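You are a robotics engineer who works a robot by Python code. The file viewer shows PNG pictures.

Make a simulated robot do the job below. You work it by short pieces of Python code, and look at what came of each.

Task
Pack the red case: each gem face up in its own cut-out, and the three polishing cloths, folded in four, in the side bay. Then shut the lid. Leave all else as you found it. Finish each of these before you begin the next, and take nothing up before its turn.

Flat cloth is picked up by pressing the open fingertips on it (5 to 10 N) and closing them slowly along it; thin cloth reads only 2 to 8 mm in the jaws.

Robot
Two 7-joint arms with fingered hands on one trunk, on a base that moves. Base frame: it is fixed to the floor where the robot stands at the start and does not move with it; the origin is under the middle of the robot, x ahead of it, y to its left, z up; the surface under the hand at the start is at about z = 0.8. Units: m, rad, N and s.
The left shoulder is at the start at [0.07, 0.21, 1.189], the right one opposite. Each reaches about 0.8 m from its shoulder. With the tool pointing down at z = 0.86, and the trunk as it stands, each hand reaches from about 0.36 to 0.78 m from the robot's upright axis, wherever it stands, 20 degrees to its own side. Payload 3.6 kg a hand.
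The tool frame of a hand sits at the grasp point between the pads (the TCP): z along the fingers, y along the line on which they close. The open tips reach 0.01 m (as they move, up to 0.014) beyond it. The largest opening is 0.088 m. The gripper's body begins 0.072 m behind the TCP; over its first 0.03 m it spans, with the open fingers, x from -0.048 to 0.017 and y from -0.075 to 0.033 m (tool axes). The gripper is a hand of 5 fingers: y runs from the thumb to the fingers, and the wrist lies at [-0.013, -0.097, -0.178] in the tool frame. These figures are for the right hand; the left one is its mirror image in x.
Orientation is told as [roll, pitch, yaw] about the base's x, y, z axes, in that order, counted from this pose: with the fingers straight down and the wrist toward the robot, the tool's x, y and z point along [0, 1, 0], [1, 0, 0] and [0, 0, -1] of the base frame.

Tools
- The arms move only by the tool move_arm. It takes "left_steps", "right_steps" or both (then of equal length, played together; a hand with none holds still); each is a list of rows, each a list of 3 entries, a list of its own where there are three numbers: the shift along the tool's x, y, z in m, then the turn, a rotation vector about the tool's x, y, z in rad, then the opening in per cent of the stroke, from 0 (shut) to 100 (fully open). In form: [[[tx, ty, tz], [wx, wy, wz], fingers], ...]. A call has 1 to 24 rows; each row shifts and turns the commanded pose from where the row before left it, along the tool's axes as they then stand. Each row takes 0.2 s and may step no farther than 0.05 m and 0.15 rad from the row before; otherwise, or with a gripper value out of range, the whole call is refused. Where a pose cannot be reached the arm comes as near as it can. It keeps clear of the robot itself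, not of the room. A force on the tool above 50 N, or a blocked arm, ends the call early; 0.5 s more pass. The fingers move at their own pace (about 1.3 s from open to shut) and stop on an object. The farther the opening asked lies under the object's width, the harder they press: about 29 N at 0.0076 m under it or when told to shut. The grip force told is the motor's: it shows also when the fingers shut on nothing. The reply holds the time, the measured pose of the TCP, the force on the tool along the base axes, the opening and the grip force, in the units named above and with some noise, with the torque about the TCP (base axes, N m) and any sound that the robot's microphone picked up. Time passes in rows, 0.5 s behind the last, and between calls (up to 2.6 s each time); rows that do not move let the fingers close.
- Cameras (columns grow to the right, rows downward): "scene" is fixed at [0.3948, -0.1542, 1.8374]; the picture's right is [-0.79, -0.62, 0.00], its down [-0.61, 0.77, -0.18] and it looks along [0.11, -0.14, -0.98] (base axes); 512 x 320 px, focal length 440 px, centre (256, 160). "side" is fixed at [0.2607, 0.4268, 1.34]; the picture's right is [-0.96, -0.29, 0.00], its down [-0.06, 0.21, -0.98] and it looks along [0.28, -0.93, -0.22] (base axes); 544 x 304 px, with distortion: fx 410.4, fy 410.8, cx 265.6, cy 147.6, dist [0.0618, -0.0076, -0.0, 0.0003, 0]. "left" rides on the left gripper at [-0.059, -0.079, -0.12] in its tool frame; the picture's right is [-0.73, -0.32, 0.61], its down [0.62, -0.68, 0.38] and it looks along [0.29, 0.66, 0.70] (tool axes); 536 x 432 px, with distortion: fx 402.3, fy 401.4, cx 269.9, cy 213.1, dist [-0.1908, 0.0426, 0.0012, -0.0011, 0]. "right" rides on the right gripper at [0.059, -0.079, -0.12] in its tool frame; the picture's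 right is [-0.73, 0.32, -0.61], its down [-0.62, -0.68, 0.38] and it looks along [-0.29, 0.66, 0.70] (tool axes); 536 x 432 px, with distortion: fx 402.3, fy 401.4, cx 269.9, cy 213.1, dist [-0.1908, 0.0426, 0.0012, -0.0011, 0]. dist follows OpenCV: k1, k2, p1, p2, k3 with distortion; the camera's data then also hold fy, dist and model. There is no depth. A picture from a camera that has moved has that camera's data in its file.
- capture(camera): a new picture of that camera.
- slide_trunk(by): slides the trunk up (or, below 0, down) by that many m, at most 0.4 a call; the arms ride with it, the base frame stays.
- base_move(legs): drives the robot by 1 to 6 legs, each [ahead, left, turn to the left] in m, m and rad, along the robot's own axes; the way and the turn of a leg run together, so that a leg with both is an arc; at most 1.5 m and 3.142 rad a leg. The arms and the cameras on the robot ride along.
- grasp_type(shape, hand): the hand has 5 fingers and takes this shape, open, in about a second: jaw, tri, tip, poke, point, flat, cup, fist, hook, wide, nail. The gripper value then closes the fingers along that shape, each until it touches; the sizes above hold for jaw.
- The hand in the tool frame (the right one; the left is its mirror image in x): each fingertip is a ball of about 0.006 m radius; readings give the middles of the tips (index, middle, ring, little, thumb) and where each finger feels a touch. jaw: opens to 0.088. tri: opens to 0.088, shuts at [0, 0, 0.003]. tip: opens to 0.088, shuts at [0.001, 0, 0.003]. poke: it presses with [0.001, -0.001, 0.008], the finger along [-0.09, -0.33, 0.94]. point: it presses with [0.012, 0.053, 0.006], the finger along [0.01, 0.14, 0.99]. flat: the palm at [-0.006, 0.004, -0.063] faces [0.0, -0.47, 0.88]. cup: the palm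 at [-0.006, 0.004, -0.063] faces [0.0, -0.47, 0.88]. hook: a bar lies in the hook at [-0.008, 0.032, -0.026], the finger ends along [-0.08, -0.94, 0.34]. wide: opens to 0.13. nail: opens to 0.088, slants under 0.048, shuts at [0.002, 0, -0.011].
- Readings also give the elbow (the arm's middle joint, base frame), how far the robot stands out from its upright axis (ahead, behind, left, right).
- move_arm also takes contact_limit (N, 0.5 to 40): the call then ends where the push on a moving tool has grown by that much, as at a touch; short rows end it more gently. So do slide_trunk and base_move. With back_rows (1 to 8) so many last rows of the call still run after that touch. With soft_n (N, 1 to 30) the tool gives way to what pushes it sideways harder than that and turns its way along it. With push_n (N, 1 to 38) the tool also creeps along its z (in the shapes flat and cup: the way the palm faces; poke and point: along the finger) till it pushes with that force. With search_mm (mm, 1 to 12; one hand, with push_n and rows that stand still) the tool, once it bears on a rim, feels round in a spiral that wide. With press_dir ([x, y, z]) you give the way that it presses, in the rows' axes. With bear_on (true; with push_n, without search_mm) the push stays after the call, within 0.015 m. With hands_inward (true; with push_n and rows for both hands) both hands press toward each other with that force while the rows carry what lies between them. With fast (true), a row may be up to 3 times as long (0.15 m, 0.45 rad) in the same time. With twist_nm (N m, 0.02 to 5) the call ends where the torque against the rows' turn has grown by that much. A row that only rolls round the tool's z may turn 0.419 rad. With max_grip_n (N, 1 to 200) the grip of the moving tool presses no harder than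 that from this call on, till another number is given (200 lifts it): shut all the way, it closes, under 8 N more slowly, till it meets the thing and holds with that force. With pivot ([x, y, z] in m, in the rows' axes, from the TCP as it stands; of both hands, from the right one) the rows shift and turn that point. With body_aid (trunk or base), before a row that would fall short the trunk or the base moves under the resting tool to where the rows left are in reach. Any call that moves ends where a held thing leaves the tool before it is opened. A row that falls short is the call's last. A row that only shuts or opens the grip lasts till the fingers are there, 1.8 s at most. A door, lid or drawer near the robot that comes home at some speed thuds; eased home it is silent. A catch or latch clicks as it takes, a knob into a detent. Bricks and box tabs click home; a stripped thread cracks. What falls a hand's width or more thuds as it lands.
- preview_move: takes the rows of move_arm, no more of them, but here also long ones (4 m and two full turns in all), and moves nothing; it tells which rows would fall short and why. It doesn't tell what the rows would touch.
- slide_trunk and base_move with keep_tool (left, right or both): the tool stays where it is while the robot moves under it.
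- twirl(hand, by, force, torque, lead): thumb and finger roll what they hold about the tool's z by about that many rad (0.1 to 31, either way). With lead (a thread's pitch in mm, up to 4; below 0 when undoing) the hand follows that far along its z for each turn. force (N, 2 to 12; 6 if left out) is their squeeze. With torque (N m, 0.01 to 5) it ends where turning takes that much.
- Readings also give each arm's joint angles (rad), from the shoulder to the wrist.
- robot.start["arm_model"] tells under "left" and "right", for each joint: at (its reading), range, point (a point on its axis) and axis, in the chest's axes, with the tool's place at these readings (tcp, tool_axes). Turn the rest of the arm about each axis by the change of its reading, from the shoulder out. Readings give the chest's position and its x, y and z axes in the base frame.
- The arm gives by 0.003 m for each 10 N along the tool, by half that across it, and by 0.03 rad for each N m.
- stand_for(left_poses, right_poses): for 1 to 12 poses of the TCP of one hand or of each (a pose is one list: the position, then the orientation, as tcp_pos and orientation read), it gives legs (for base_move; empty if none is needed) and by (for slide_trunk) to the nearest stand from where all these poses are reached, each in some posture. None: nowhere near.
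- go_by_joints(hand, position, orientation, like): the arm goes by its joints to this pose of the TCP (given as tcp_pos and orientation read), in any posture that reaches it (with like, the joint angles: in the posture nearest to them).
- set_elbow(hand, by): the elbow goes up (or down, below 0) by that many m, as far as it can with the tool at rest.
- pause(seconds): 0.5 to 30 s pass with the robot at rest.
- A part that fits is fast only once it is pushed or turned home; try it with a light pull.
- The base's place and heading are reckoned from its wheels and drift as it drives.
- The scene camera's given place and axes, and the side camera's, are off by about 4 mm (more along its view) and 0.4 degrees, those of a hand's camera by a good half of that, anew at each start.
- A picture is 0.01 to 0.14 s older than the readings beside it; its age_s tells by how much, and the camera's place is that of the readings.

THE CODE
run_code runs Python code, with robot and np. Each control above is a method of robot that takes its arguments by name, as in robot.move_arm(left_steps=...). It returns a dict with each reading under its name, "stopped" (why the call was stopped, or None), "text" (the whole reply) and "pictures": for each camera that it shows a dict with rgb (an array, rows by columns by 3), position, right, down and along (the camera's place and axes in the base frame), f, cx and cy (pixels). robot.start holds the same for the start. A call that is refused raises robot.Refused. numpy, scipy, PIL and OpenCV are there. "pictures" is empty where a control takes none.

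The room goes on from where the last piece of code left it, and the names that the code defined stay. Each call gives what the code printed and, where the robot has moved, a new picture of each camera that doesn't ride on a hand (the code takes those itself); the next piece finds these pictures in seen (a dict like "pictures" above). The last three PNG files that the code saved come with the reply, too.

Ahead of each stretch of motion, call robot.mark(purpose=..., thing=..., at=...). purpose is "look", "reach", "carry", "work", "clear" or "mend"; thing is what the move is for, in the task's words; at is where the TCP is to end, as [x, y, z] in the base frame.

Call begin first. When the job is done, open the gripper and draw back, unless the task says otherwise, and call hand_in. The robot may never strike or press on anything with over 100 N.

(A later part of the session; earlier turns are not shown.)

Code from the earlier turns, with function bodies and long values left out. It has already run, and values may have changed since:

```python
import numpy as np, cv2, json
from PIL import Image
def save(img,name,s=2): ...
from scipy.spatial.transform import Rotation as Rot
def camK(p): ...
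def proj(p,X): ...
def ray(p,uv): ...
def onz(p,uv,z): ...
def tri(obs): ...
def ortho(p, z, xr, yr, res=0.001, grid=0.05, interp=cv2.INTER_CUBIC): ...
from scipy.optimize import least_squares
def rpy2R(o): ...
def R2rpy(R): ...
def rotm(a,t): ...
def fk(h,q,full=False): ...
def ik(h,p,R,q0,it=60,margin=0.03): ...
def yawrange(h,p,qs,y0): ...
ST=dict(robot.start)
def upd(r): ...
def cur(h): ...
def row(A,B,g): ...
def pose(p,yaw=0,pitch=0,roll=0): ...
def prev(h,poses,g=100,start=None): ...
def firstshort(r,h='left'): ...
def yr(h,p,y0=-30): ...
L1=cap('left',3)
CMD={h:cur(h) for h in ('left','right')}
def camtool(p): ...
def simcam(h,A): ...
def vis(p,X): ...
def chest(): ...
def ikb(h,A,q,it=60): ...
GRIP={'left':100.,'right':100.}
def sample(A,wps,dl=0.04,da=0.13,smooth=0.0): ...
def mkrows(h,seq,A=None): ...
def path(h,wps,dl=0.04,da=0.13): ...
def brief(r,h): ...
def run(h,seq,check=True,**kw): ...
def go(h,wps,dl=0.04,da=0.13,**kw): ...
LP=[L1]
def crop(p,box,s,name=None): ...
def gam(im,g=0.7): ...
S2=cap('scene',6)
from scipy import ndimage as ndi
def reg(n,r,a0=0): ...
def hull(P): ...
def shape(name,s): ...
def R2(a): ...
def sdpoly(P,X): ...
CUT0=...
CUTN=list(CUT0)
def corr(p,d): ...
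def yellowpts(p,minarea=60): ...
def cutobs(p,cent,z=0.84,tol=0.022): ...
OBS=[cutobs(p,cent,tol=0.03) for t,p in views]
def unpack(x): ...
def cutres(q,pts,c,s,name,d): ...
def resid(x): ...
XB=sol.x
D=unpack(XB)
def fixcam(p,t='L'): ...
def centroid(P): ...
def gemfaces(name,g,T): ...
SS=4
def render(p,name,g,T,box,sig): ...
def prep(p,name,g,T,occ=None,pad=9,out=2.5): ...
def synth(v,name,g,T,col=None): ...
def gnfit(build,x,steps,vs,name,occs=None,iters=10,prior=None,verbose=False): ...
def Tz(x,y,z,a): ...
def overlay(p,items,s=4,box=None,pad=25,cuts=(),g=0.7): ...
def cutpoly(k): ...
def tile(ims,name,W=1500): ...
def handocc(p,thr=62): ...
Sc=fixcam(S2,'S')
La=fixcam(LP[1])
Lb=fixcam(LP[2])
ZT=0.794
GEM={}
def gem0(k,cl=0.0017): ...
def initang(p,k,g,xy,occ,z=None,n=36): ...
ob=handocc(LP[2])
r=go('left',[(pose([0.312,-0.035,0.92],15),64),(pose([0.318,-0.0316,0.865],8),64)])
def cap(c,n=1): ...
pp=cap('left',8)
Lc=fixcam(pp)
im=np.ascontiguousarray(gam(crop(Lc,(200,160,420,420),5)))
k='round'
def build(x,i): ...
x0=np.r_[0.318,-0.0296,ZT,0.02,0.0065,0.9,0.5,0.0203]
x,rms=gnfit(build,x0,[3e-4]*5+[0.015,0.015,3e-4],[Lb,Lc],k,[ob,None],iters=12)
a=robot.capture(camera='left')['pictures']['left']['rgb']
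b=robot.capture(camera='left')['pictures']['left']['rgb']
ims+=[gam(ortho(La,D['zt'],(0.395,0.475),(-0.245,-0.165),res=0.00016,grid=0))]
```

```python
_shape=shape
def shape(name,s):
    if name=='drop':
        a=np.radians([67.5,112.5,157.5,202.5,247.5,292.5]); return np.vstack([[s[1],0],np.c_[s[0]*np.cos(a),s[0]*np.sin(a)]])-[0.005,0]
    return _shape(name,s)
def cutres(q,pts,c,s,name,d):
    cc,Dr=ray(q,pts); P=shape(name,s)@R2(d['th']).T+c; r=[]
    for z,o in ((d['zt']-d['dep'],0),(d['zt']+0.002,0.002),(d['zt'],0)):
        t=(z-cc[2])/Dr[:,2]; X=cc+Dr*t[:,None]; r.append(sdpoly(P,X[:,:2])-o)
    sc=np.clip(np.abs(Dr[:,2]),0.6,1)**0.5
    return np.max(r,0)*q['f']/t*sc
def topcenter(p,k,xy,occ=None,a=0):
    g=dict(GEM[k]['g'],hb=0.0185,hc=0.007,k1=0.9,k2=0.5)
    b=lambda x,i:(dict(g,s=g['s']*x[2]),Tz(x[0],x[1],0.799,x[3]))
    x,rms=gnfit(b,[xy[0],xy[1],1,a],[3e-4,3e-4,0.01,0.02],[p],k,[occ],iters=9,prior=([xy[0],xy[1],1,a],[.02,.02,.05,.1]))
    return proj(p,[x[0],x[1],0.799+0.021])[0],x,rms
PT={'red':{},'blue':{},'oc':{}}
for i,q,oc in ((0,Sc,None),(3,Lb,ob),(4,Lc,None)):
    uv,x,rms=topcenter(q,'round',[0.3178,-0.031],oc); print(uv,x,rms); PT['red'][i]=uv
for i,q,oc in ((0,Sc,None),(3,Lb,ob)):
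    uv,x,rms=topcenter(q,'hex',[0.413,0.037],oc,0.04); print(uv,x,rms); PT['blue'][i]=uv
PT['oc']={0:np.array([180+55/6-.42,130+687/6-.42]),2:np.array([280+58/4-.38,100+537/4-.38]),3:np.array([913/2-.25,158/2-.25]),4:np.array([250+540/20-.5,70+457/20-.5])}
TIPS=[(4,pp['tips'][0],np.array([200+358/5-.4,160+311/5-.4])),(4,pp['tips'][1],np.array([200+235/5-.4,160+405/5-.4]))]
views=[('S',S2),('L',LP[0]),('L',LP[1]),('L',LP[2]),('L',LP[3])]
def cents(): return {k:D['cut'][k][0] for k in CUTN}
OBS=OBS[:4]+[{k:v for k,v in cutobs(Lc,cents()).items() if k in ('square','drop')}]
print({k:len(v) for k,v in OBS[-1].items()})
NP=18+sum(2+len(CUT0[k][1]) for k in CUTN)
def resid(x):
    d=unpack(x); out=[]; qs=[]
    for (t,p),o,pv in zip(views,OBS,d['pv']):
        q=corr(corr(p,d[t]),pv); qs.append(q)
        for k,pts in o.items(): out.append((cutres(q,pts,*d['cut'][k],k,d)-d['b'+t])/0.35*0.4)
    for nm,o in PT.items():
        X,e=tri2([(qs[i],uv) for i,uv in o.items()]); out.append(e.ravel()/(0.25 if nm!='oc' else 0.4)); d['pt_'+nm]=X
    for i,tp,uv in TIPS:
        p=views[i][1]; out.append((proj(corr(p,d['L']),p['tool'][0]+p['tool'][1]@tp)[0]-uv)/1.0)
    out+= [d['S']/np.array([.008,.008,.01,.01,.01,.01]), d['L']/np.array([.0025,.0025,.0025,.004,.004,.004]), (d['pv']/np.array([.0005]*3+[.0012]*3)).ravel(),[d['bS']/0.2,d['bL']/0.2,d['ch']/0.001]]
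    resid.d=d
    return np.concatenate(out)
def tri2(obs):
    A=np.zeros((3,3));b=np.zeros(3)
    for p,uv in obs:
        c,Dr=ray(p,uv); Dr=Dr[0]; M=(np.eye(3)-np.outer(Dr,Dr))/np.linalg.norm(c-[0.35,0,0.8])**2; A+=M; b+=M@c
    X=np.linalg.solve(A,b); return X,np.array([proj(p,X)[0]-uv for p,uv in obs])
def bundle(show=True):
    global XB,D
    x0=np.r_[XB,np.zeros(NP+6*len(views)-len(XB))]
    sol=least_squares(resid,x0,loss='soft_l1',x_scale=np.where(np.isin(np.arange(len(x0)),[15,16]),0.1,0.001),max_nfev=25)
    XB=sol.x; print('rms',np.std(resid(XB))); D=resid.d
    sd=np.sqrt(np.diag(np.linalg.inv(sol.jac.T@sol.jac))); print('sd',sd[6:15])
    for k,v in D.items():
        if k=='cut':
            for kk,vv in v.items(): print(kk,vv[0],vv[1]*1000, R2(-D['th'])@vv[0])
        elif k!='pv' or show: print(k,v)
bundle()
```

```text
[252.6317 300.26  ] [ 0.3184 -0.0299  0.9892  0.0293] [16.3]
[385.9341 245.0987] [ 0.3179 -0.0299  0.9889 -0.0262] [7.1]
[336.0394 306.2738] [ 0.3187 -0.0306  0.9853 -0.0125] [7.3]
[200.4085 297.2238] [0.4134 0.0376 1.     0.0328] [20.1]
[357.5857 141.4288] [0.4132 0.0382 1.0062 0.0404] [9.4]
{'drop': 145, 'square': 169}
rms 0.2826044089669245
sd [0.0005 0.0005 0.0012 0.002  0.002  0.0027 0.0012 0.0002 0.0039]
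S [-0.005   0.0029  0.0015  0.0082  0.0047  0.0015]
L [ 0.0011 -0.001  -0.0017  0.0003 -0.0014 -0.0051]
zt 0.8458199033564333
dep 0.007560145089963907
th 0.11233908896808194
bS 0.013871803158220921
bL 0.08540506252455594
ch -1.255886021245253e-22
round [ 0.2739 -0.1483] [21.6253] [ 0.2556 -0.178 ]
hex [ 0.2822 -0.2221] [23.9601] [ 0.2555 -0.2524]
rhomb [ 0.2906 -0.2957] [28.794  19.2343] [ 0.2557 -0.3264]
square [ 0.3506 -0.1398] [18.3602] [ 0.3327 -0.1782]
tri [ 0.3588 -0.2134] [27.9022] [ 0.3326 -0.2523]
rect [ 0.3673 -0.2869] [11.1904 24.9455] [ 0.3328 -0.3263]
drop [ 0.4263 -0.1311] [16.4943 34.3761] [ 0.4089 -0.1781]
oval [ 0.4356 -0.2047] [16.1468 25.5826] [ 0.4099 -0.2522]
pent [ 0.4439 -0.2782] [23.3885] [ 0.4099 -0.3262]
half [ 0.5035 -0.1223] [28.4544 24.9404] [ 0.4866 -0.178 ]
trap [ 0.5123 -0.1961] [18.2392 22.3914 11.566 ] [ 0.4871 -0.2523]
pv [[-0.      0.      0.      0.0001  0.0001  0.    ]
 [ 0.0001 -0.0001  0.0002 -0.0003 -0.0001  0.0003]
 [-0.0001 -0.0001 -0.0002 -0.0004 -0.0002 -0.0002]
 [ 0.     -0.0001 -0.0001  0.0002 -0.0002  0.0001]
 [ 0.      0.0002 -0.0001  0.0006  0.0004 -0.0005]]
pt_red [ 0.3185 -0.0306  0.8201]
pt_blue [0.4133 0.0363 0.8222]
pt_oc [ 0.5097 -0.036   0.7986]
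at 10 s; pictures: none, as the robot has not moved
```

```python
ZT=0.7995
Sc=fixcam(S2,'S'); La=fixcam(LP[1]); Lb=fixcam(LP[2]); Lc=fixcam(LP[3])
print('rim FL',tri([(Sc,(180+779/6-.4,130+1010/6-.4)),(La,(280+487/4-.4,100+1322/4-.4)),(Lb,(853/2,765/2))]))
print('rim BL',tri([(Sc,(180+50/6-.4,130+542/6-.4)),(La,(280+32/4-.4,100+318/4-.4)),(Lb,(985/2,24/2))]))
def sync(h): CMD[h]=cur(h)
def pct(w): return float(np.clip(w/0.088*100,0,100))
sync('left')
r=go('left',[pose([0.3186,-0.0306,0.83],8),pose([0.3186,-0.0306,0.8168],8)],dl=0.02)
robot.mark(purpose='reach',thing='red round gem',at=[0.3186,-0.0306,0.8168])
r=run('left',[(CMD['left'],0)],max_grip_n=10)
print(r['text'])
LP.append(cap('left',3)); save(gam(LP[-1]['rgb']),'l1.png',2)
```

```text
rim FL (array([ 0.2309, -0.1159,  0.8686]), [array([ 0.3, -0.3]), array([-0. ,  1.5]), array([ 0.1, -2.2])])
rim BL (array([ 0.5381, -0.0801,  0.8657]), [array([-0.1,  0.2]), array([-0.5, -0.1]), array([1. , 0.5])])
left t 10.8 pos [ 0.3185 -0.0306  0.8172] rpy [0.  0.2 8. ] err mm [-0.1  0.   0.4] deg [-0.   0.2  0. ] F [0.1, 0.0, 0.6] w 0.0563 gf 0.0 stop None
    ["left joints allow a turn about the tool's z of: [1.222, -1.222]"]
left t 12.3 pos [ 0.3185 -0.0306  0.8171] rpy [0.  0.1 8. ] err mm [-0.1  0.   0.3] deg [-0.   0.1  0. ] F [0.0, 0.1, 0.5] w 0.0355 gf 9.9 stop None
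    ['left_mean force: [0.04, 0.15, 0.39]', 'left_touch: [[-0.0068, 0.0201, 0.003], [0.0055, 0.0194, 0.0033], -, -, [-0.0011, -0.0205, 0.0014]]', 'right_mean force: [0.2, -0.2, -0.23]', "left joints allow a turn about the tool's z of: [1.222, -1.222]"]
time: 12.3
left_tcp_pos: [0.3185, -0.0306, 0.8171]
left_orientation: [0.0, 0.002, 0.14]
left_force: [0.0, 0.1, 0.5]
left_mean force: [0.04, 0.15, 0.39]
left_moment: [0.0, 0.04, 0.03]
left_grip_width: 0.0355
left_gripper_force: 9.9
left_shape: tri
left_fingertips: [[-0.0076, 0.0231, 0.0029], [0.0073, 0.0233, 0.0032], [0.0215, -0.0062, -0.0485], [0.0302, -0.007, -0.0542], [-0.0007, -0.0248, 0.0023]]
left_touch: [[-0.0068, 0.0201, 0.003], [0.0055, 0.0194, 0.0033], -, -, [-0.0011, -0.0205, 0.0014]]
left_joint angles: [1.632, 0.524, -2.382, 2.133, 0.475, -1.208, 2.222]
left_elbow: [0.231, 0.19, 1.185]
right_tcp_pos: [0.2383, -0.5361, 1.2352]
right_orientation: [0.002, 0.002, 0.002]
right_force: [0.2, -0.6, -0.1]
right_mean force: [0.2, -0.2, -0.23]
right_moment: [0.07, 0.0, 0.02]
right_grip_width: 0.0877
right_gripper_force: 0.1
right_shape: jaw
right_fingertips: [[0.0056, 0.0488, 0.0019], [-0.009, 0.05, 0.0032], [-0.023, 0.0499, -0.0001], [-0.0364, 0.0477, -0.0162], [0.0005, -0.0495, 0.0009]]
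right_joint angles: [0.808, 1.913, -0.145, 2.126, -1.267, 1.417, -2.665]
right_elbow: [-0.096, -0.657, 1.278]
left joints allow a turn about the tool's z of: [1.222, -1.222]
trunk travel left (down, up): [-0.725, 0.215]
robot x, y, heading: [-0.1145, -0.1562, -0.001]
stands out: [0.49, 0.27, 0.42, 0.58]
chest position: [-0.1137, -0.1567, 1.191]
chest axes: [[1.0, 0.0001, -0.001], [-0.0001, 1.0, 0.0005], [0.001, -0.0005, 1.0]]
at 12 s; pictures: scene, side, l1.png
```

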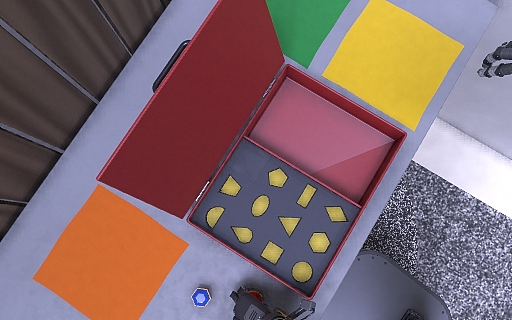

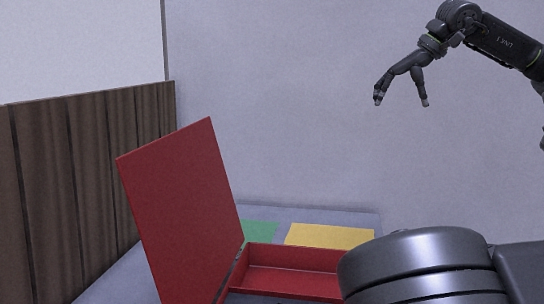

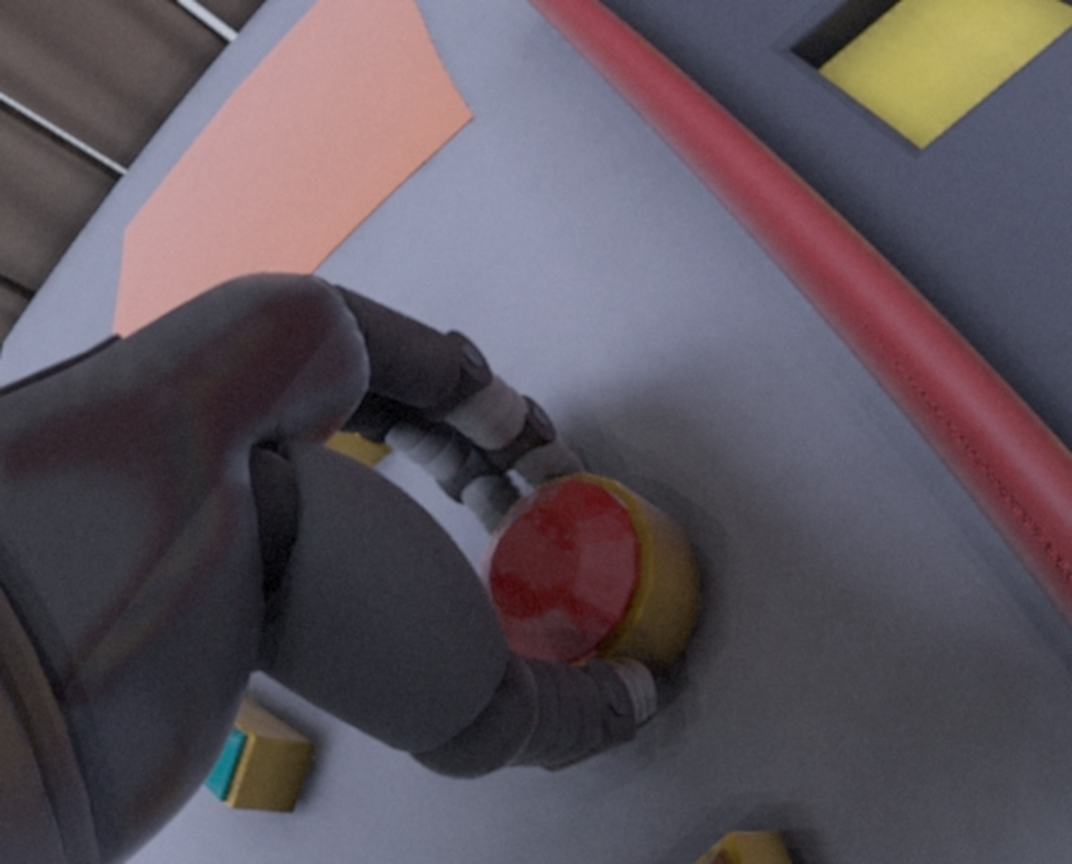

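```python
def thumbmask(p):
    m=np.zeros((432,536),np.uint8); tp=p['tips'][4]; uv=proj(p,p['tool'][0]+p['tool'][1]@tp)[0]
    sh=np.clip((0.0248+tp[1])/0.025,-1,1)  # >0: more closed
    cv2.fillPoly(m,[np.array([(0,200),(125,215),(170,222),(215+8*sh,250-4*sh),(245+10*sh,290-8*sh),(262+10*sh,322-14*sh),(245,388),(130,340),(0,432)]).astype(np.int32)],1)
    kn=np.array([240+12*sh,355-14*sh]); cv2.line(m,tuple(kn.astype(int).tolist()),tuple((uv+[-8,4]).astype(int).tolist()),1,56)
    cv2.circle(m,tuple((uv+[1,0]).astype(int).tolist()),22,1,-1)
    return m>0
STD=dict(hb=0.0183,hc=0.0072,k1=0.905,k2=0.5)
for k in CUTN:
    GEM.setdefault(k,{}); GEM[k]['g']=dict(gem0(k,0.0014),**STD)
def mulT(A,B): return (A[0]+A[1]@B[0],A[1]@B[1])
def invT(A): return (-A[1].T@A[0],A[1].T)
def fitgem(q,k,T0,occ=None,sz=0.0004,st=0.01,ss=0.01,iters=10,sxy=0.01,sa=0.5):
    g=GEM[k]['g']
    def b(x,i):
        Rr_=Rot.from_rotvec(x[3:6]).as_matrix(); piv=T0[0]+T0[1]@[0,0,0.014]
        return dict(g,s=g['s']*x[6]),(piv+Rr_@(T0[0]-piv)+x[:3],Rr_@T0[1])
    x0=np.r_[np.zeros(6),1]
    x,rms=gnfit(b,x0,[2e-4]*3+[0.01]*3+[0.008],[q],k,[occ],iters=iters,prior=(x0,[sxy,sxy,sz,st,st,sa if k!='round' else 1e-3,ss]))
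    return b(x,0)[1],x,rms,b(x,0)[0]
def showfit(q,k,g,T,occ=None,cuts=(),s=6,pad=20):
    qq=dict(q)
    if occ is not None:
        im=q['rgb'].copy(); e=occ&~ndi.binary_erosion(occ); im[e]=(90,90,200); qq['rgb']=im
    return overlay(qq,[(k,g,T)],s,pad=pad,cuts=cuts)
q=fixcam(LP[-1]); oc=thumbmask(q)
T,x,rms,g=fitgem(q,'round',Tz(0.3182,-0.0306,ZT,0),oc,st=0.003); print(T[0],x,rms)
INH=mulT(invT(q['tool']),T); print('in hand',INH[0])
im1=showfit(q,'round',g,T,oc)
def curve(h,B,up0,up1,g=None,via=None,dl=0.042,da=0.135,A=None,g1=None,rot=(0.12,0.9),dyaw=None):
    """smooth arc: leaves upward, comes down from above; turns on the way"""
    A=A or CMD[h]; g=GRIP[h] if g is None else g
    C=[A[0],A[0]+[0,0,up0]]+(list(map(np.array,via)) if via else [])+[B[0]+[0,0,up1],B[0]]
    from scipy.interpolate import BSpline
    n=len(C); kn=np.r_[[0]*3,np.linspace(0,1,n-2),[1]*3]; u=np.linspace(0,1,400); X=BSpline(kn,np.array(C),3)(u)
    sl=np.r_[0,np.cumsum(np.linalg.norm(np.diff(X,axis=0),axis=1))]; f=np.clip((sl/sl[-1]-rot[0])/(rot[1]-rot[0]),0,1); f=0.5*f+0.5*(f*f*(3-2*f))
    if dyaw is None:
        rv=Rot.from_matrix(B[1]@A[1].T).as_rotvec(); Rf=lambda s:Rot.from_rotvec(rv*s).as_matrix()@A[1]; ang=np.linalg.norm(rv)
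    else:
        rest=Rot.from_matrix(A[1].T@Rot.from_euler('z',-dyaw).as_matrix()@B[1]).as_rotvec(); ang=abs(dyaw)+np.linalg.norm(rest)
        Rf=lambda s:Rot.from_euler('z',dyaw*s).as_matrix()@A[1]@Rot.from_rotvec(rest*s).as_matrix()
    v=np.minimum(1,0.4+np.minimum(sl,sl[-1]-sl)/0.06)[1:]
    cost=np.r_[0,np.cumsum(np.maximum(np.diff(sl)/(dl*v),np.diff(f)*ang/da))]; N=max(1,int(np.ceil(cost[-1]))); out=[]
    for c in np.linspace(0,cost[-1],N+1)[1:]:
        p=np.array([np.interp(c,cost,X[:,i]) for i in range(3)]); s=np.interp(c,cost,f)
        out.append(((p,Rf(s)),g if (g1 is None or s<0.2) else g1))
    return out
def hover_for(k,INH,ang,zb):
    c=D['cut'][k][0]; return mulT(Tz(c[0],c[1],zb,ang),invT(INH))
def yawof(R): return np.arctan2(R[1,0],R[0,0])
B=hover_for('round',INH,np.radians(-47),0.855); B=(B[0],pose([0,0,0],-39)[1]); print(B[0])
seq=curve('left',B,0.16,0.06)
print(np.array([np.r_[s[0][0],np.degrees(R2rpy(s[0][1]))] for s in seq]))
tile([im1],'a.png')
```

```text
[ 0.3199 -0.0316  0.7991] [ 0.0017 -0.001  -0.0004 -0.0003  0.0003 -0.      0.9806] [6.6]
in hand [-0.0011  0.0013  0.018 ]
[ 0.2736 -0.1466  0.873 ]
[[  0.3183  -0.0314   0.839    0.       0.       8.    ]
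 [  0.3162  -0.0369   0.873    0.       0.       2.5943]
 [  0.3125  -0.0463   0.8974   0.       0.      -4.5158]
 [  0.3073  -0.0598   0.915    0.       0.     -11.626 ]
 [  0.3004  -0.0776   0.9254   0.       0.     -18.7361]
 [  0.2923  -0.0985   0.9269   0.       0.     -25.8463]
 [  0.2835  -0.121    0.9179   0.       0.     -32.9565]
 [  0.2754  -0.1419   0.8937   0.       0.     -39.    ]
 [  0.2736  -0.1466   0.873    0.       0.     -39.    ]]
at 12 s; pictures: a.png
```

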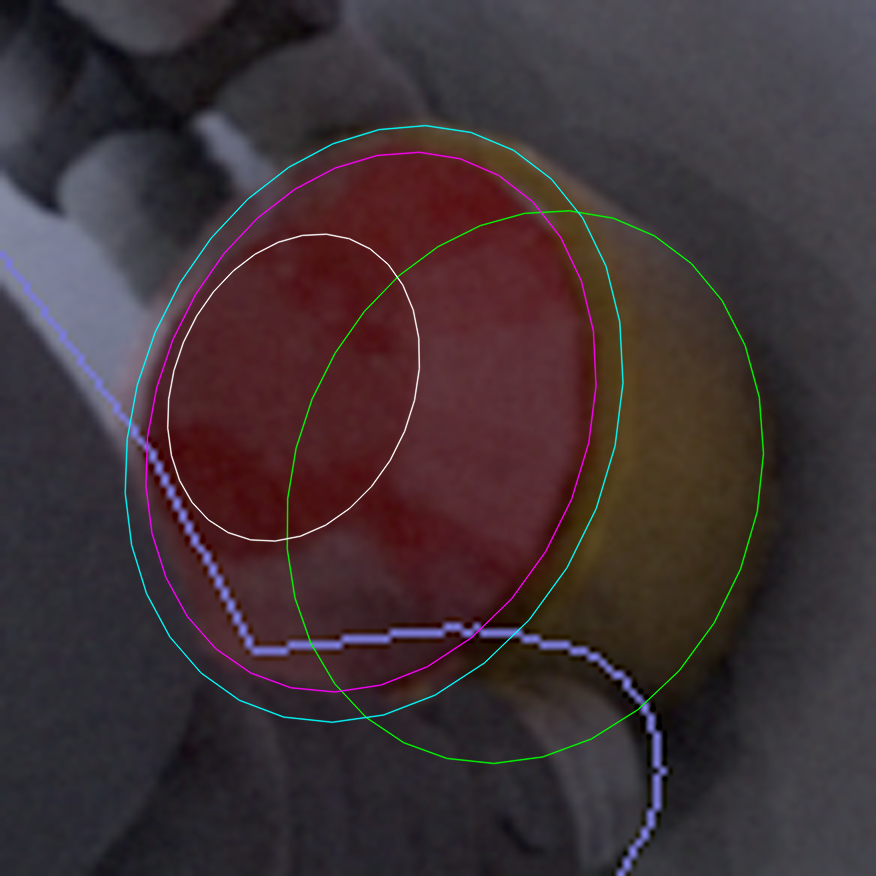

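```python
robot.mark(purpose='carry',thing='red round gem',at=[0.2739,-0.1475,0.858])
r=run('left',seq)
LP.append(cap('left',5)); q=fixcam(LP[-1]); oc=thumbmask(q)
qg=dict(q,rgb=gam(q['rgb'],0.7))
T,x,rms,g=fitgem(qg,'round',mulT(q['tool'],INH),oc,st=0.01); print(T[0],x,rms,'in hand',mulT(invT(q['tool']),T)[0]); print(ST['left_fingertips'])
save(gam(LP[-1]['rgb']),'l1.png',2)
tile([showfit(q,'round',g,T,oc,cuts=['round'])],'a.png')
o=cutobs(q,cents()); print({k:len(v) for k,v in o.items()})
Image.fromarray(overlay(q,[],2,box=(0,0,536,432),cuts=CUTN)).save('b.png')
```

```text
left t 14.8 pos [ 0.2734 -0.1467  0.8732] rpy [ -0.2  -0.1 -39. ] err mm [-0.2 -0.1  0.2] deg [-0.3  0.1 -0. ] F [0.5, 1.0, 0.2] w 0.0353 gf 9.9 stop None
    ['left_touch: [[-0.0065, 0.0202, 0.003], [0.0062, 0.0193, 0.0026], -, -, [-0.0012, -0.0208, 0.002]]', "left joints allow a turn about the tool's z of: [0.873, -1.745]"]
[ 0.2727 -0.1484  0.8556] [-0.001   0.0004  0.0004 -0.0179  0.0014  0.      1.0013] [10.0] in hand [-0.0017  0.0005  0.0176]
[[-0.0068, 0.0224, 0.0032], [0.007, 0.0227, 0.0025], [0.0205, -0.0047, -0.0555], [0.0301, -0.0055, -0.0591], [-0.0007, -0.0249, 0.0024]]
{'rhomb': 138, 'rect': 118, 'pent': 81, 'hex': 209, 'tri': 110, 'square': 67}
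at 15 s; pictures: scene, side, l1.png, a.png, b.png
```

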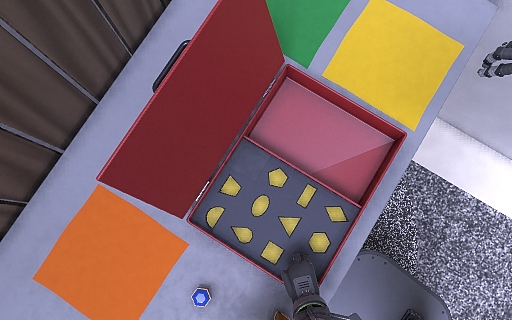

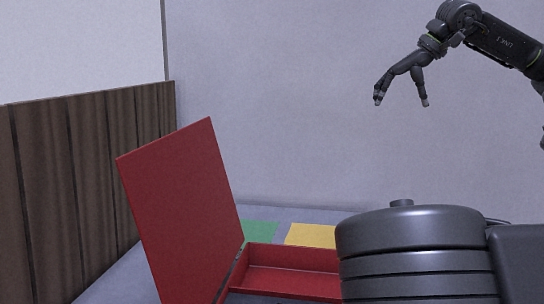

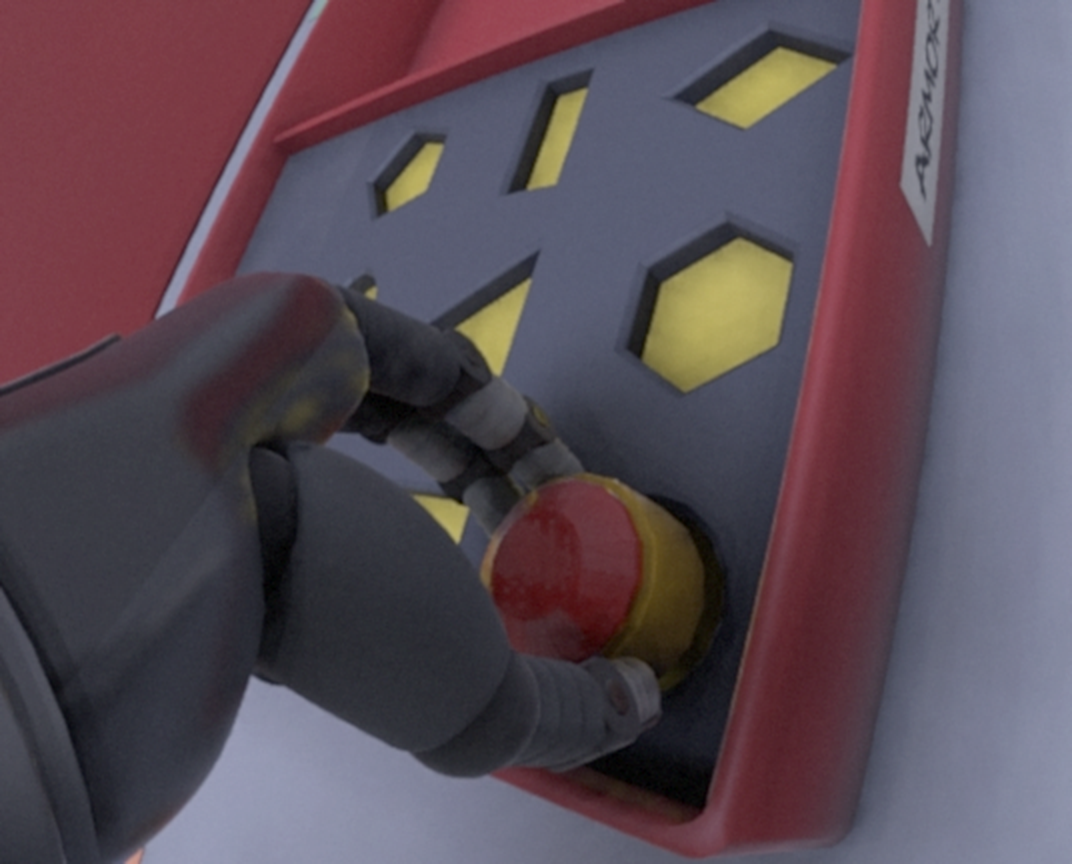

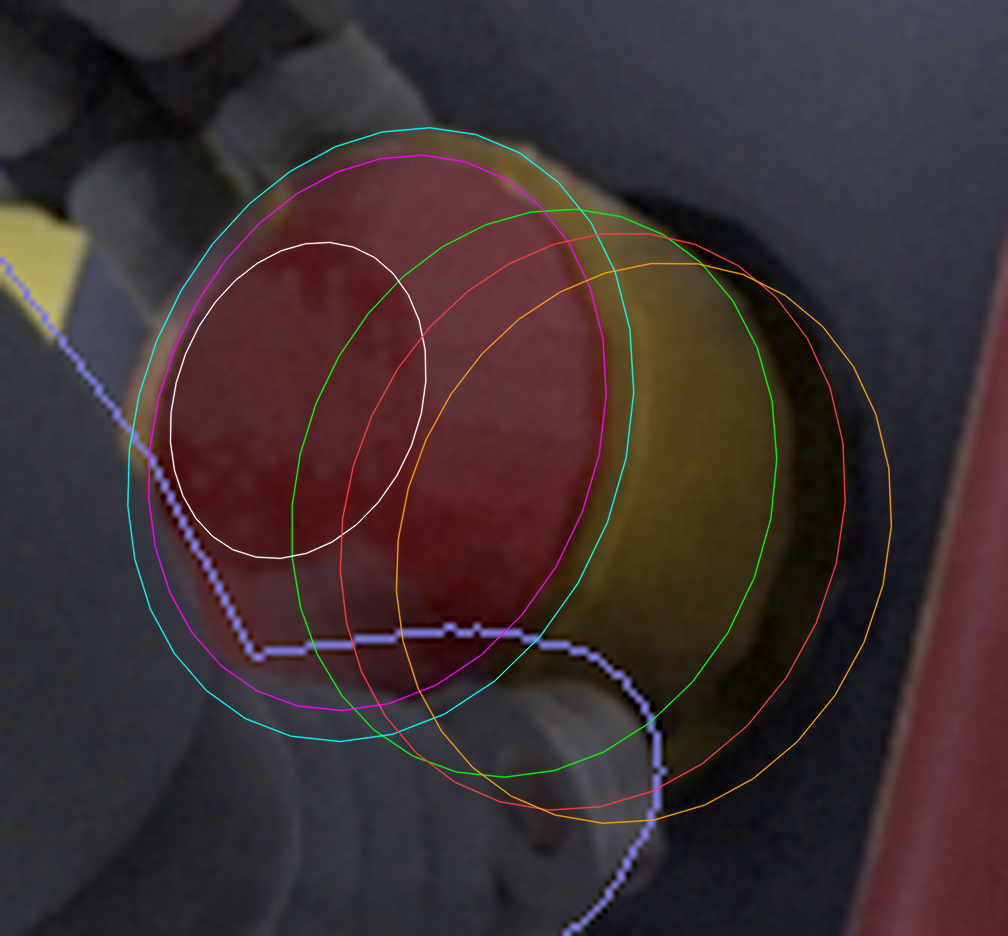

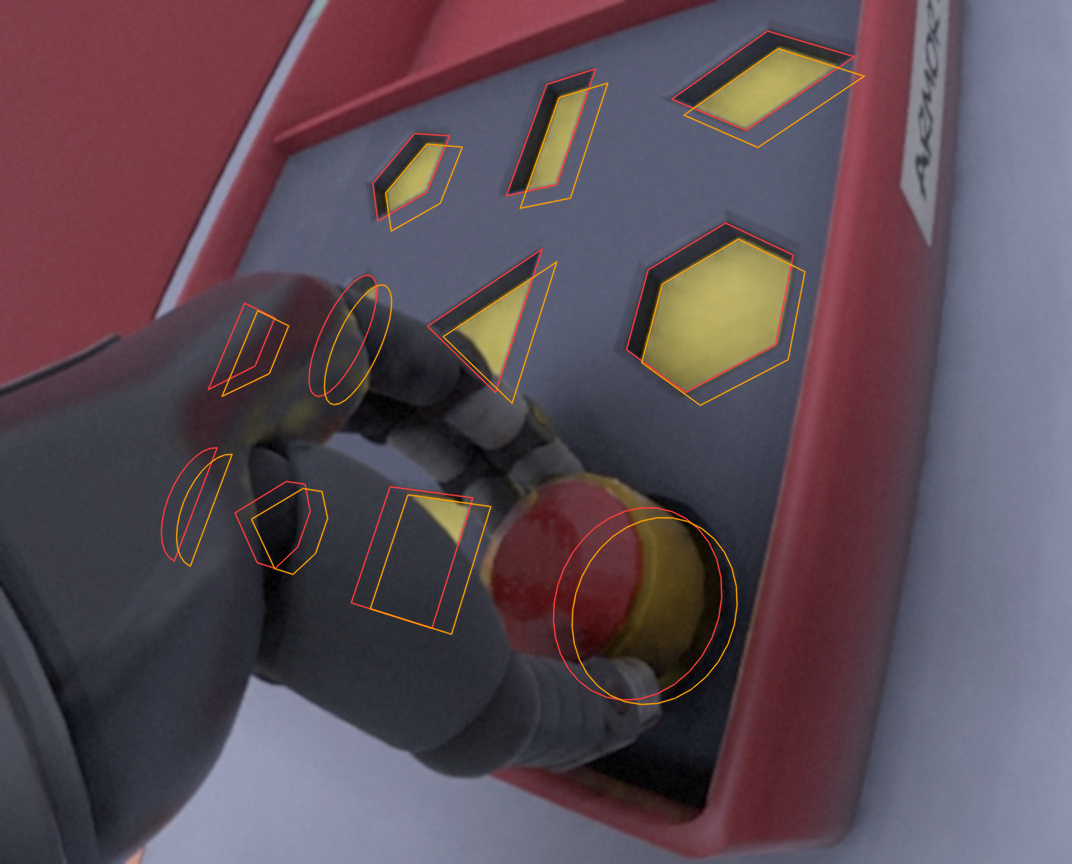

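```python
views.append(('L',LP[5])); OBS.append({k:v for k,v in o.items() if k in ('rhomb','rect','pent','hex')})
views.append(('L',LP[4])); OBS.append({k:v for k,v in cutobs(fixcam(LP[4]),cents()).items() if k in ('square',)})
bundle()
qs=[dict(fixcam(p),rgb=gam(p['rgb'],0.6)) for p in (LP[3],LP[4],LP[5])]
def build(x,i):
    g=dict(s=x[9:],hb=x[5],hc=x[6],k1=x[7],k2=x[8])
    if i==0: return g,Tz(x[0],x[1],ZT,0)
    return g,mulT(qs[i]['tool'],(x[2:5],INH[1]))
x0=np.r_[0.3185,-0.0306,-0.001,0,0.0176,0.0185,0.0072,0.9,0.5,0.0203]
x,rms=gnfit(build,x0,[2e-4]*7+[0.01,0.015,2e-4],qs,'round',[None,thumbmask(qs[1]),thumbmask(qs[2])],iters=15,prior=(x0,[.01]*4+[.002,.003,.003,.05,.05,.001])); print(x*1000,rms)
tile([overlay(dict(qs[i],rgb=gam(qs[i]['rgb'],0.9)),[('round',*build(x,i))],5,pad=12,g=1) for i in range(3)]+[crop(qs[i],(235,228,365,350),5) for i in (1,2)],'a.png',1900)
```

```text
rms 0.2694500308656514
sd [0.0004 0.0004 0.0008 0.0019 0.0016 0.0024 0.0008 0.0001 0.0035]
S [-0.0045  0.003   0.0016  0.0081  0.0048  0.0003]
L [ 0.0011 -0.0008 -0.0018 -0.0007 -0.0014 -0.0058]
zt 0.8461064082767857
dep 0.007707163330172637
th 0.11163657921327917
bS -0.030558182922867105
bL 0.00921259196805067
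ch -4.408842074585429e-23
round [ 0.2739 -0.1482] [21.6881] [ 0.2557 -0.1778]
hex [ 0.2821 -0.222 ] [24.2081] [ 0.2556 -0.2521]
rhomb [ 0.2904 -0.2956] [28.9313 19.2925] [ 0.2557 -0.3261]
square [ 0.3506 -0.1399] [18.4257] [ 0.3328 -0.178 ]
tri [ 0.3586 -0.2135] [28.0969] [ 0.3326 -0.2521]
rect [ 0.3671 -0.2869] [11.243  25.0169] [ 0.3328 -0.326 ]
drop [ 0.4262 -0.1313] [16.6026 34.6519] [ 0.409  -0.1779]
oval [ 0.4355 -0.2048] [16.2746 25.6861] [ 0.41  -0.252]
pent [ 0.4436 -0.2783] [23.4856] [ 0.4099 -0.326 ]
half [ 0.5034 -0.1225] [28.7598 25.0902] [ 0.4866 -0.1779]
trap [ 0.5122 -0.1963] [18.3872 22.5558 11.6373] [ 0.4871 -0.2521]
pv [[-0.      0.      0.      0.0001  0.0001  0.    ]
 [ 0.0002 -0.      0.0002 -0.0002 -0.0005  0.0002]
 [-0.0002 -0.0001 -0.0002 -0.0003 -0.0005 -0.0004]
 [ 0.     -0.0001 -0.0001  0.0001 -0.0002  0.0001]
 [-0.      0.     -0.0001  0.0006  0.0003 -0.0004]
 [ 0.0001  0.0001  0.0005  0.      0.0006  0.0002]
 [-0.0001  0.0004 -0.0002 -0.0002  0.0003  0.    ]]
pt_red [ 0.3186 -0.0306  0.8203]
pt_blue [0.4135 0.0361 0.8224]
pt_oc [ 0.5098 -0.0363  0.7989]
[318.6109 -30.9535  -0.2576   1.6613  19.5518  18.7018   7.5311 917.1754 511.4973  20.3723] [9.1, 11.0, 10.7]
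at 15 s; pictures: a.png
```

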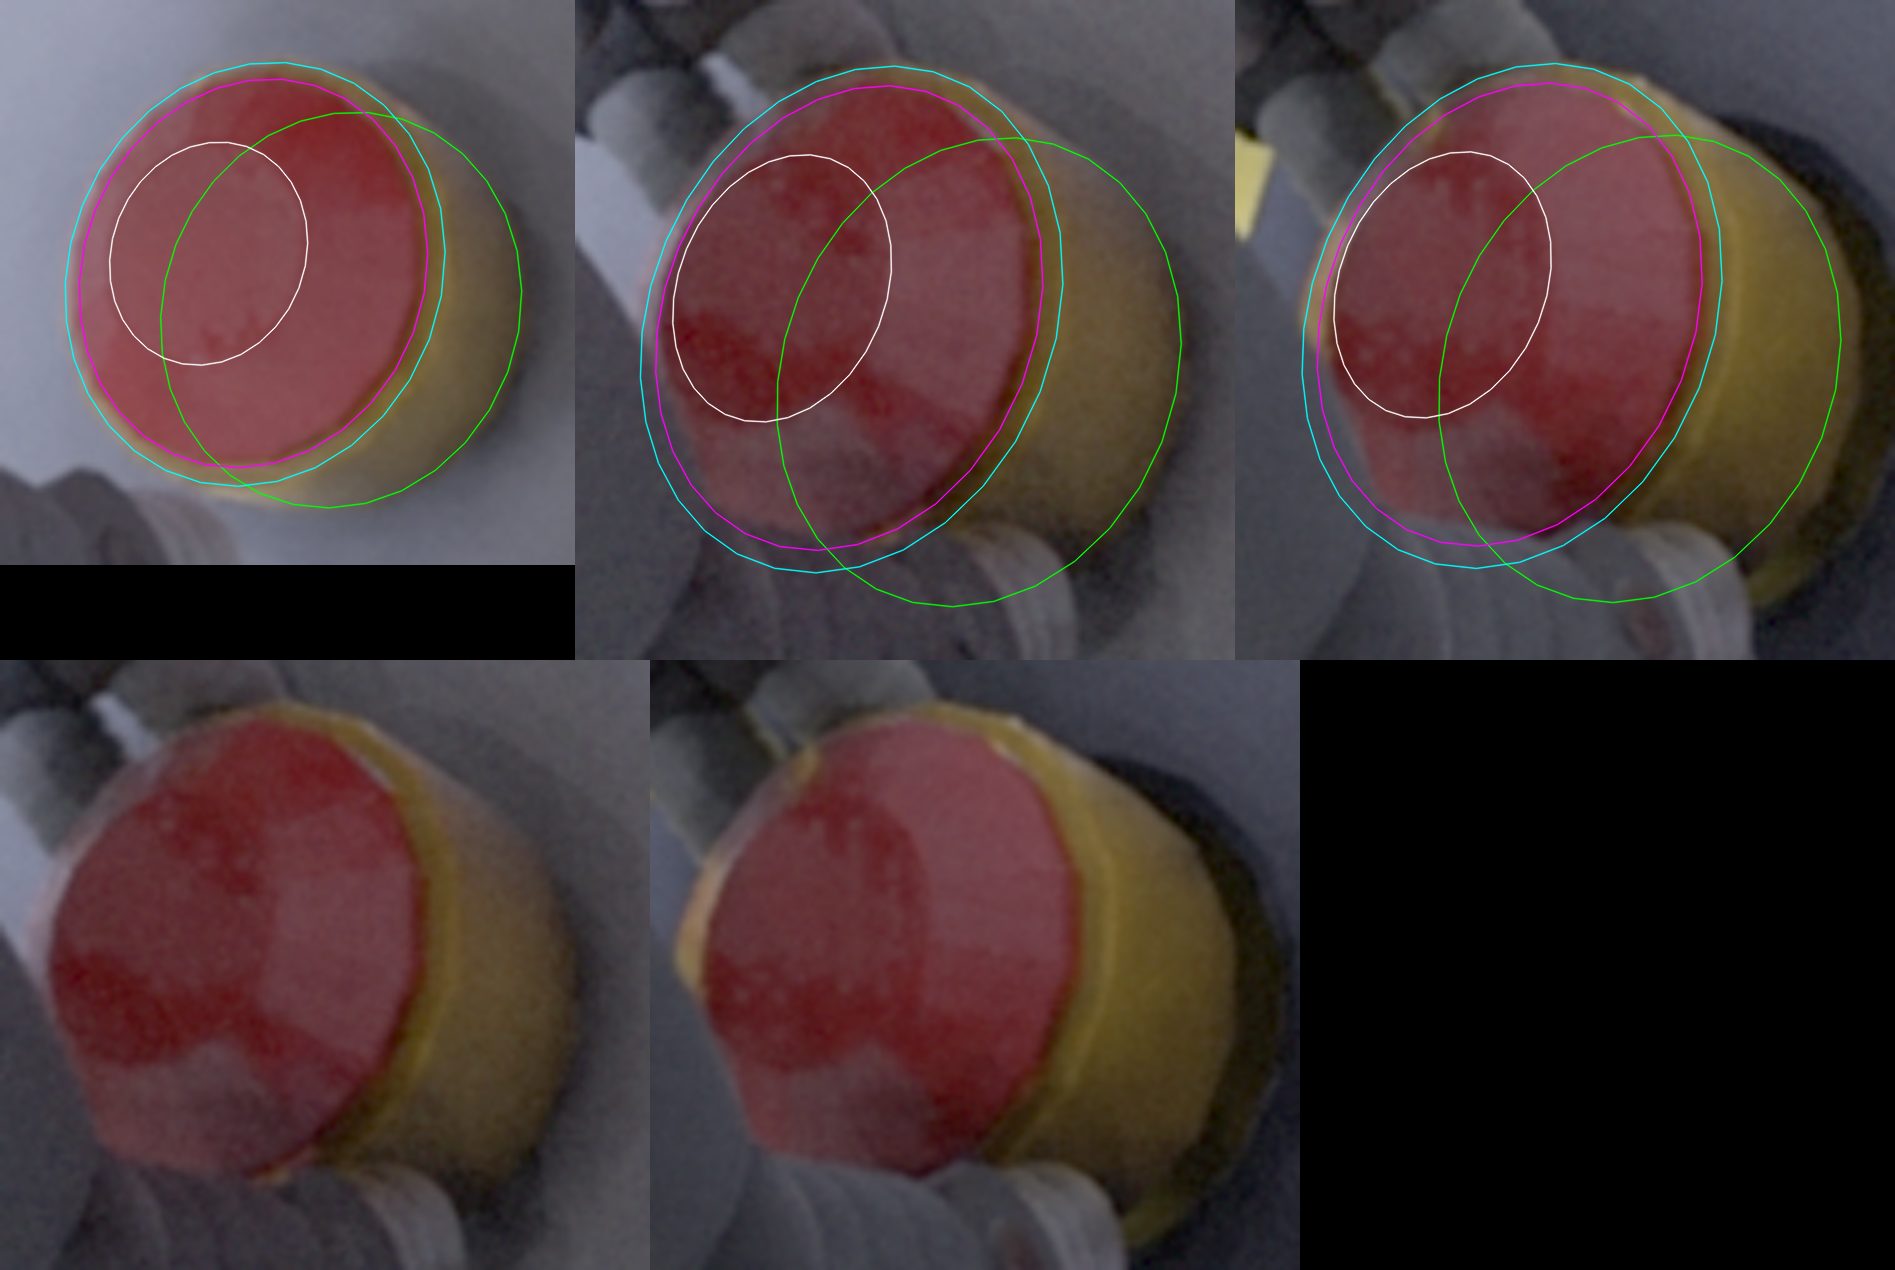

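```python
_shape2=shape
def gshape(name,s):
    if name=='round': return reg(16,s[0]*1.012)
    if name=='oval': return reg(16,1.012)*np.array([s[0],s[1]])
    return shape(name,s)
def gemfaces(name,g,T):
    P=gshape(name,g['s']); c=centroid(P); n=len(P); hg=g.get('hg',0.0015)
    def ring(k,z): Q=(P-c)*k+c; return np.c_[Q,np.full(n,z)]@T[1].T+T[0]
    return ring(1,0),ring(1,g['hb']),ring(g['k1'],g['hb']+hg),ring(g['k2'],g['hb']+hg+g['hc']),ring(g['k1'],g['hb'])
def render(p,name,g,T,box,sig):
    x0,y0,x1,y1=box; rings=gemfaces(name,g,T); n=len(rings[0]); c=np.array(p['position'])
    uv=[(proj(p,r)-[x0,y0]+0.5)*SS-0.5 for r in rings]
    lab=np.zeros(((y1-y0)*SS,(x1-x0)*SS),np.uint8)
    def fill(pts,l): cv2.fillConvexPoly(lab,np.round(np.array(pts)*16).astype(np.int32),int(l),8,4)
    def band(a,b,l0,per=True):
        A=rings[a];B=np.roll(A,-1,0);C=np.roll(rings[b],-1,0); fr=(np.cross(B-A,C-A)*(c-A)).sum(1)>0
        for i in np.nonzero(fr)[0]:
            j=(i+1)%n; fill([uv[a][i],uv[a][j],uv[b][j],uv[b][i]],l0+(i if per else 0))
    band(0,1,4); fill(uv[1],1); band(4,2,3,False); band(2,3,4+n); fill(uv[3],2)
    nl=4+2*n; H,W=y1-y0,x1-x0
    idx=(np.arange(H*SS)//SS)[:,None]*W+(np.arange(W*SS)//SS)[None,:]
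    cov=np.bincount((idx*nl+lab).ravel(),minlength=H*W*nl).reshape(H,W,nl).astype(np.float32)/SS**2
    return cv2.GaussianBlur(cov,(0,0),sig)
def build(x,i):
    g=dict(s=x[9:10],hb=x[5],hc=x[6],k1=x[7],k2=x[8],hg=x[10])
    if i==0: return g,Tz(x[0],x[1],ZT,x[11])
    return g,mulT(qs[i]['tool'],(x[2:5],qs[1]['tool'][1].T@Tz(0,0,0,x[12])[1]))
for a0 in (0,0.13,0.26):
    x0=np.r_[0.3182,-0.0312,-0.0016,0,0.0176,0.0168,0.0072,0.9,0.5,0.0203,0.002,a0,a0]
    x,rms=gnfit(build,x0,[2e-4]*7+[0.01,0.015,2e-4,2e-4,0.03,0.03],qs,'round',[None,thumbmask(qs[1]),thumbmask(qs[2])],iters=12,prior=(x0,[.01]*4+[.001,.003,.003,.05,.05,.001,.002,1,1])); print(x*1000,rms)
    if a0==0 or sum(rms)<best[0]: best=(sum(rms),x)
x=best[1]
tile([overlay(dict(qs[i],rgb=gam(qs[i]['rgb'],0.9)),[('round',*build(x,i))],5,pad=12,g=1) for i in range(3)],'a.png',1900)
```

```text
[318.9928 -30.6364  -0.5827   0.4738  17.337   16.4066   5.9573 893.6736 493.2726  20.9455   3.0889  -9.4994  70.3398] [6.1, 8.5, 8.8]
[318.8895 -30.6899  -0.6885   0.337   17.2299  16.7368   5.9627 895.3682 497.4537  20.8391   3.0606 232.672  238.5859] [5.5, 7.8, 8.2]
[318.8872 -30.7073  -0.8399   0.0542  16.8763  16.7961   5.9812 895.5038 497.803   20.8274   3.0116 233.4682 246.4244] [5.5, 7.8, 8.3]
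at 15 s; pictures: a.png
```

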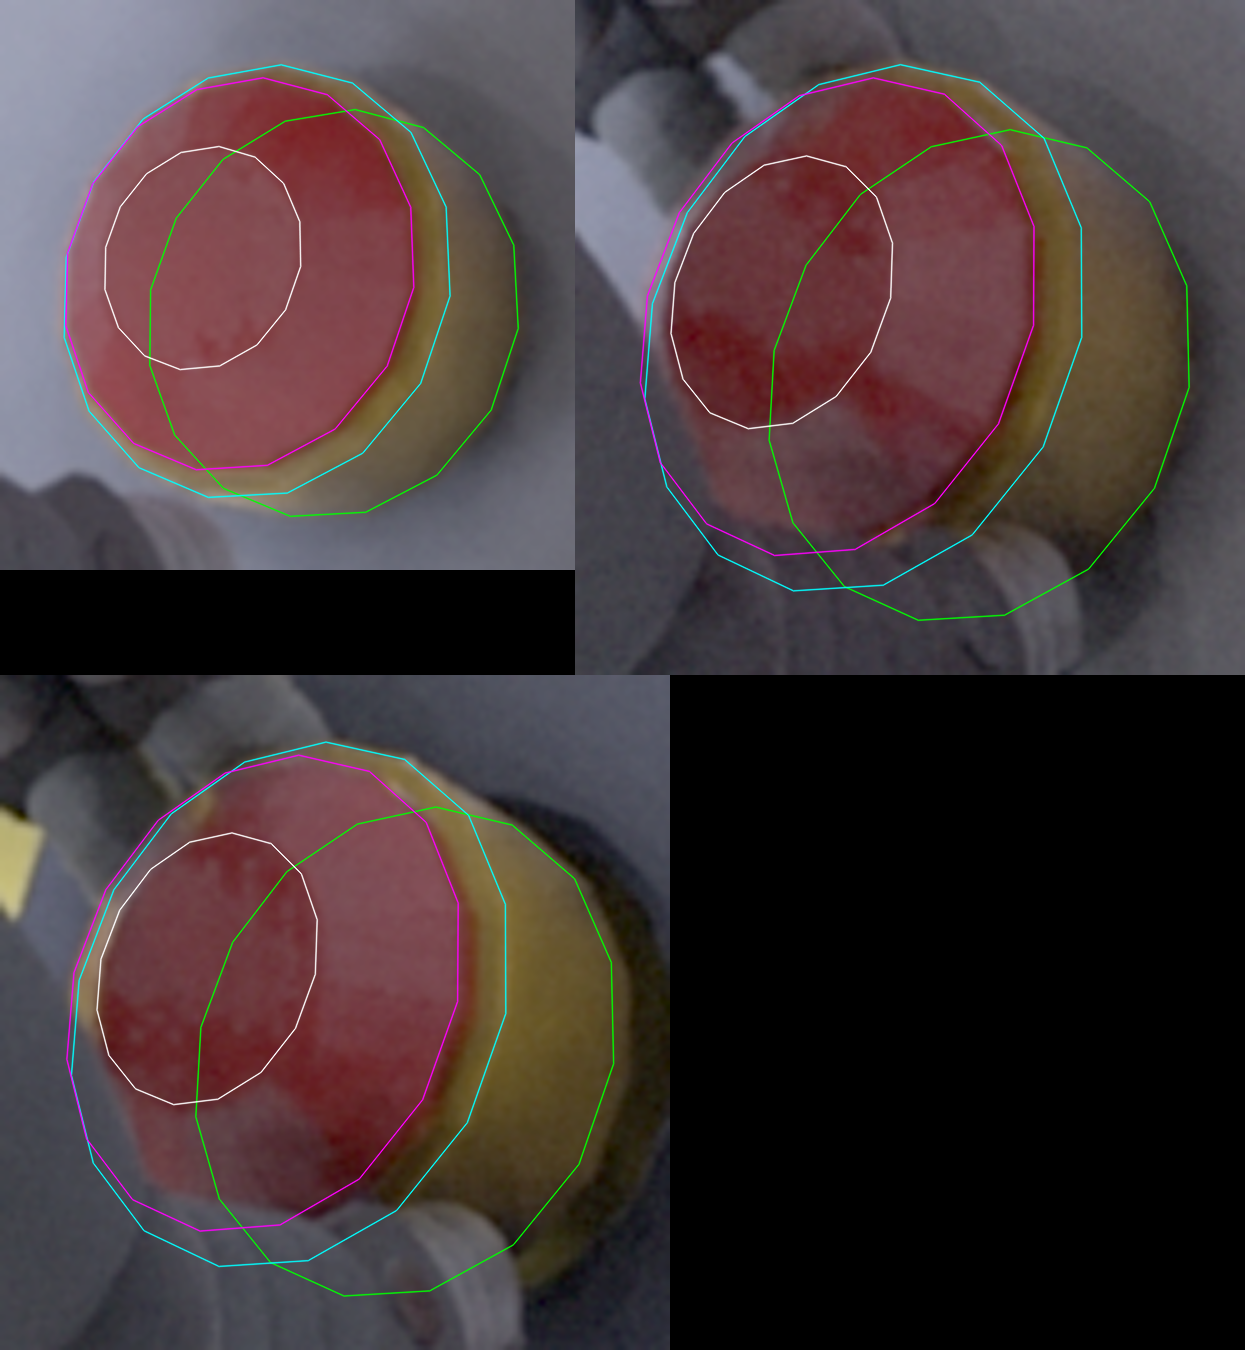

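```python
STD=dict(hb=0.0167,hg=0.003,hc=0.006,k1=0.895,k2=0.497)
for k in CUTN: GEM[k]['g']=dict(gem0(k,0.0009),**STD)
# facets of the round cut-out
for i in (2,3):
    qq=corr(fixcam(views[i][1]),D['pv'][i]); pts=OBS[i]['round']; c,s=D['cut']['round']
    e=cutres(qq,pts,c,s,'round',D); X=onz(qq,pts,D['zt']-0.003)[:,:2]-c; a=np.arctan2(X[:,1],X[:,0])-D['th']
    print({n:(round(abs((e*np.exp(1j*n*a)).mean()),3),round(np.degrees(np.angle((e*np.exp(1j*n*a)).mean())))) for n in (12,14,16,18,20)})
def align(q,k,T):
    """offset to give the gem: cut-out centre minus gem centre, and the turn"""
    per={'round':22.5,'hex':60,'pent':72,'tri':120,'square':90,'rect':180,'rhomb':180,'oval':180}.get(k,360)
    da=(np.degrees(D['th']-yawof(T[1]))+per/2)%per-per/2
    return D['cut'][k][0]-T[0][:2],da,np.degrees(T[1][:2,2])
q=dict(corr(fixcam(LP[5]),D['pv'][5]),rgb=gam(LP[5]['rgb'],0.6))
T0=build(x,2)[1]
def fitgem(q,k,T0,occ=None,sz=0.0004,st=0.01,ss=0.01,iters=10,sxy=0.01,sa=0.5):
    g=GEM[k]['g']
    def b(x,i):
        Rr_=Rot.from_rotvec(x[3:6]).as_matrix(); piv=T0[0]+T0[1]@[0,0,0.014]
        return dict(g,s=g['s']*x[6]),(piv+Rr_@(T0[0]-piv)+x[:3],Rr_@T0[1])
    x0=np.r_[np.zeros(6),1]
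    x,rms=gnfit(b,x0,[2e-4]*3+[0.012]*2+[0.02,0.008],[q],k,[occ],iters=iters,prior=(x0,[sxy,sxy,sz,st,st,sa,ss]))
    return b(x,0)[1],x,rms,b(x,0)[0]
T,xx,rms,g=fitgem(q,'round',T0,thumbmask(q),st=0.03,ss=0.003); print(T[0],xx,rms,align(q,'round',T),align(q,'round',T0))
tile([overlay(q,[('round',g,T)],6,pad=12,g=1,cuts=['round'])],'a.png')
```

```text
{12: (np.float64(0.02), 34), 14: (np.float64(0.044), -115), 16: (np.float64(0.045), -32), 18: (np.float64(0.017), -178), 20: (np.float64(0.009), -132)}
{12: (np.float64(0.008), -2), 14: (np.float64(0.012), 78), 16: (np.float64(0.084), 8), 18: (np.float64(0.008), 145), 20: (np.float64(0.023), -151)}
[ 0.2725 -0.1475  0.8565] [-0.0008  0.0001  0.0005 -0.0082 -0.013   0.0031  1.0026] [8.0] (array([ 0.0014, -0.0007]), np.float64(-5.411227180777921), array([-0.7804,  0.7894])) (array([ 0.0007, -0.0007]), np.float64(-5.234272444398705), array([-0.0338,  0.3223]))
at 15 s; pictures: a.png
```

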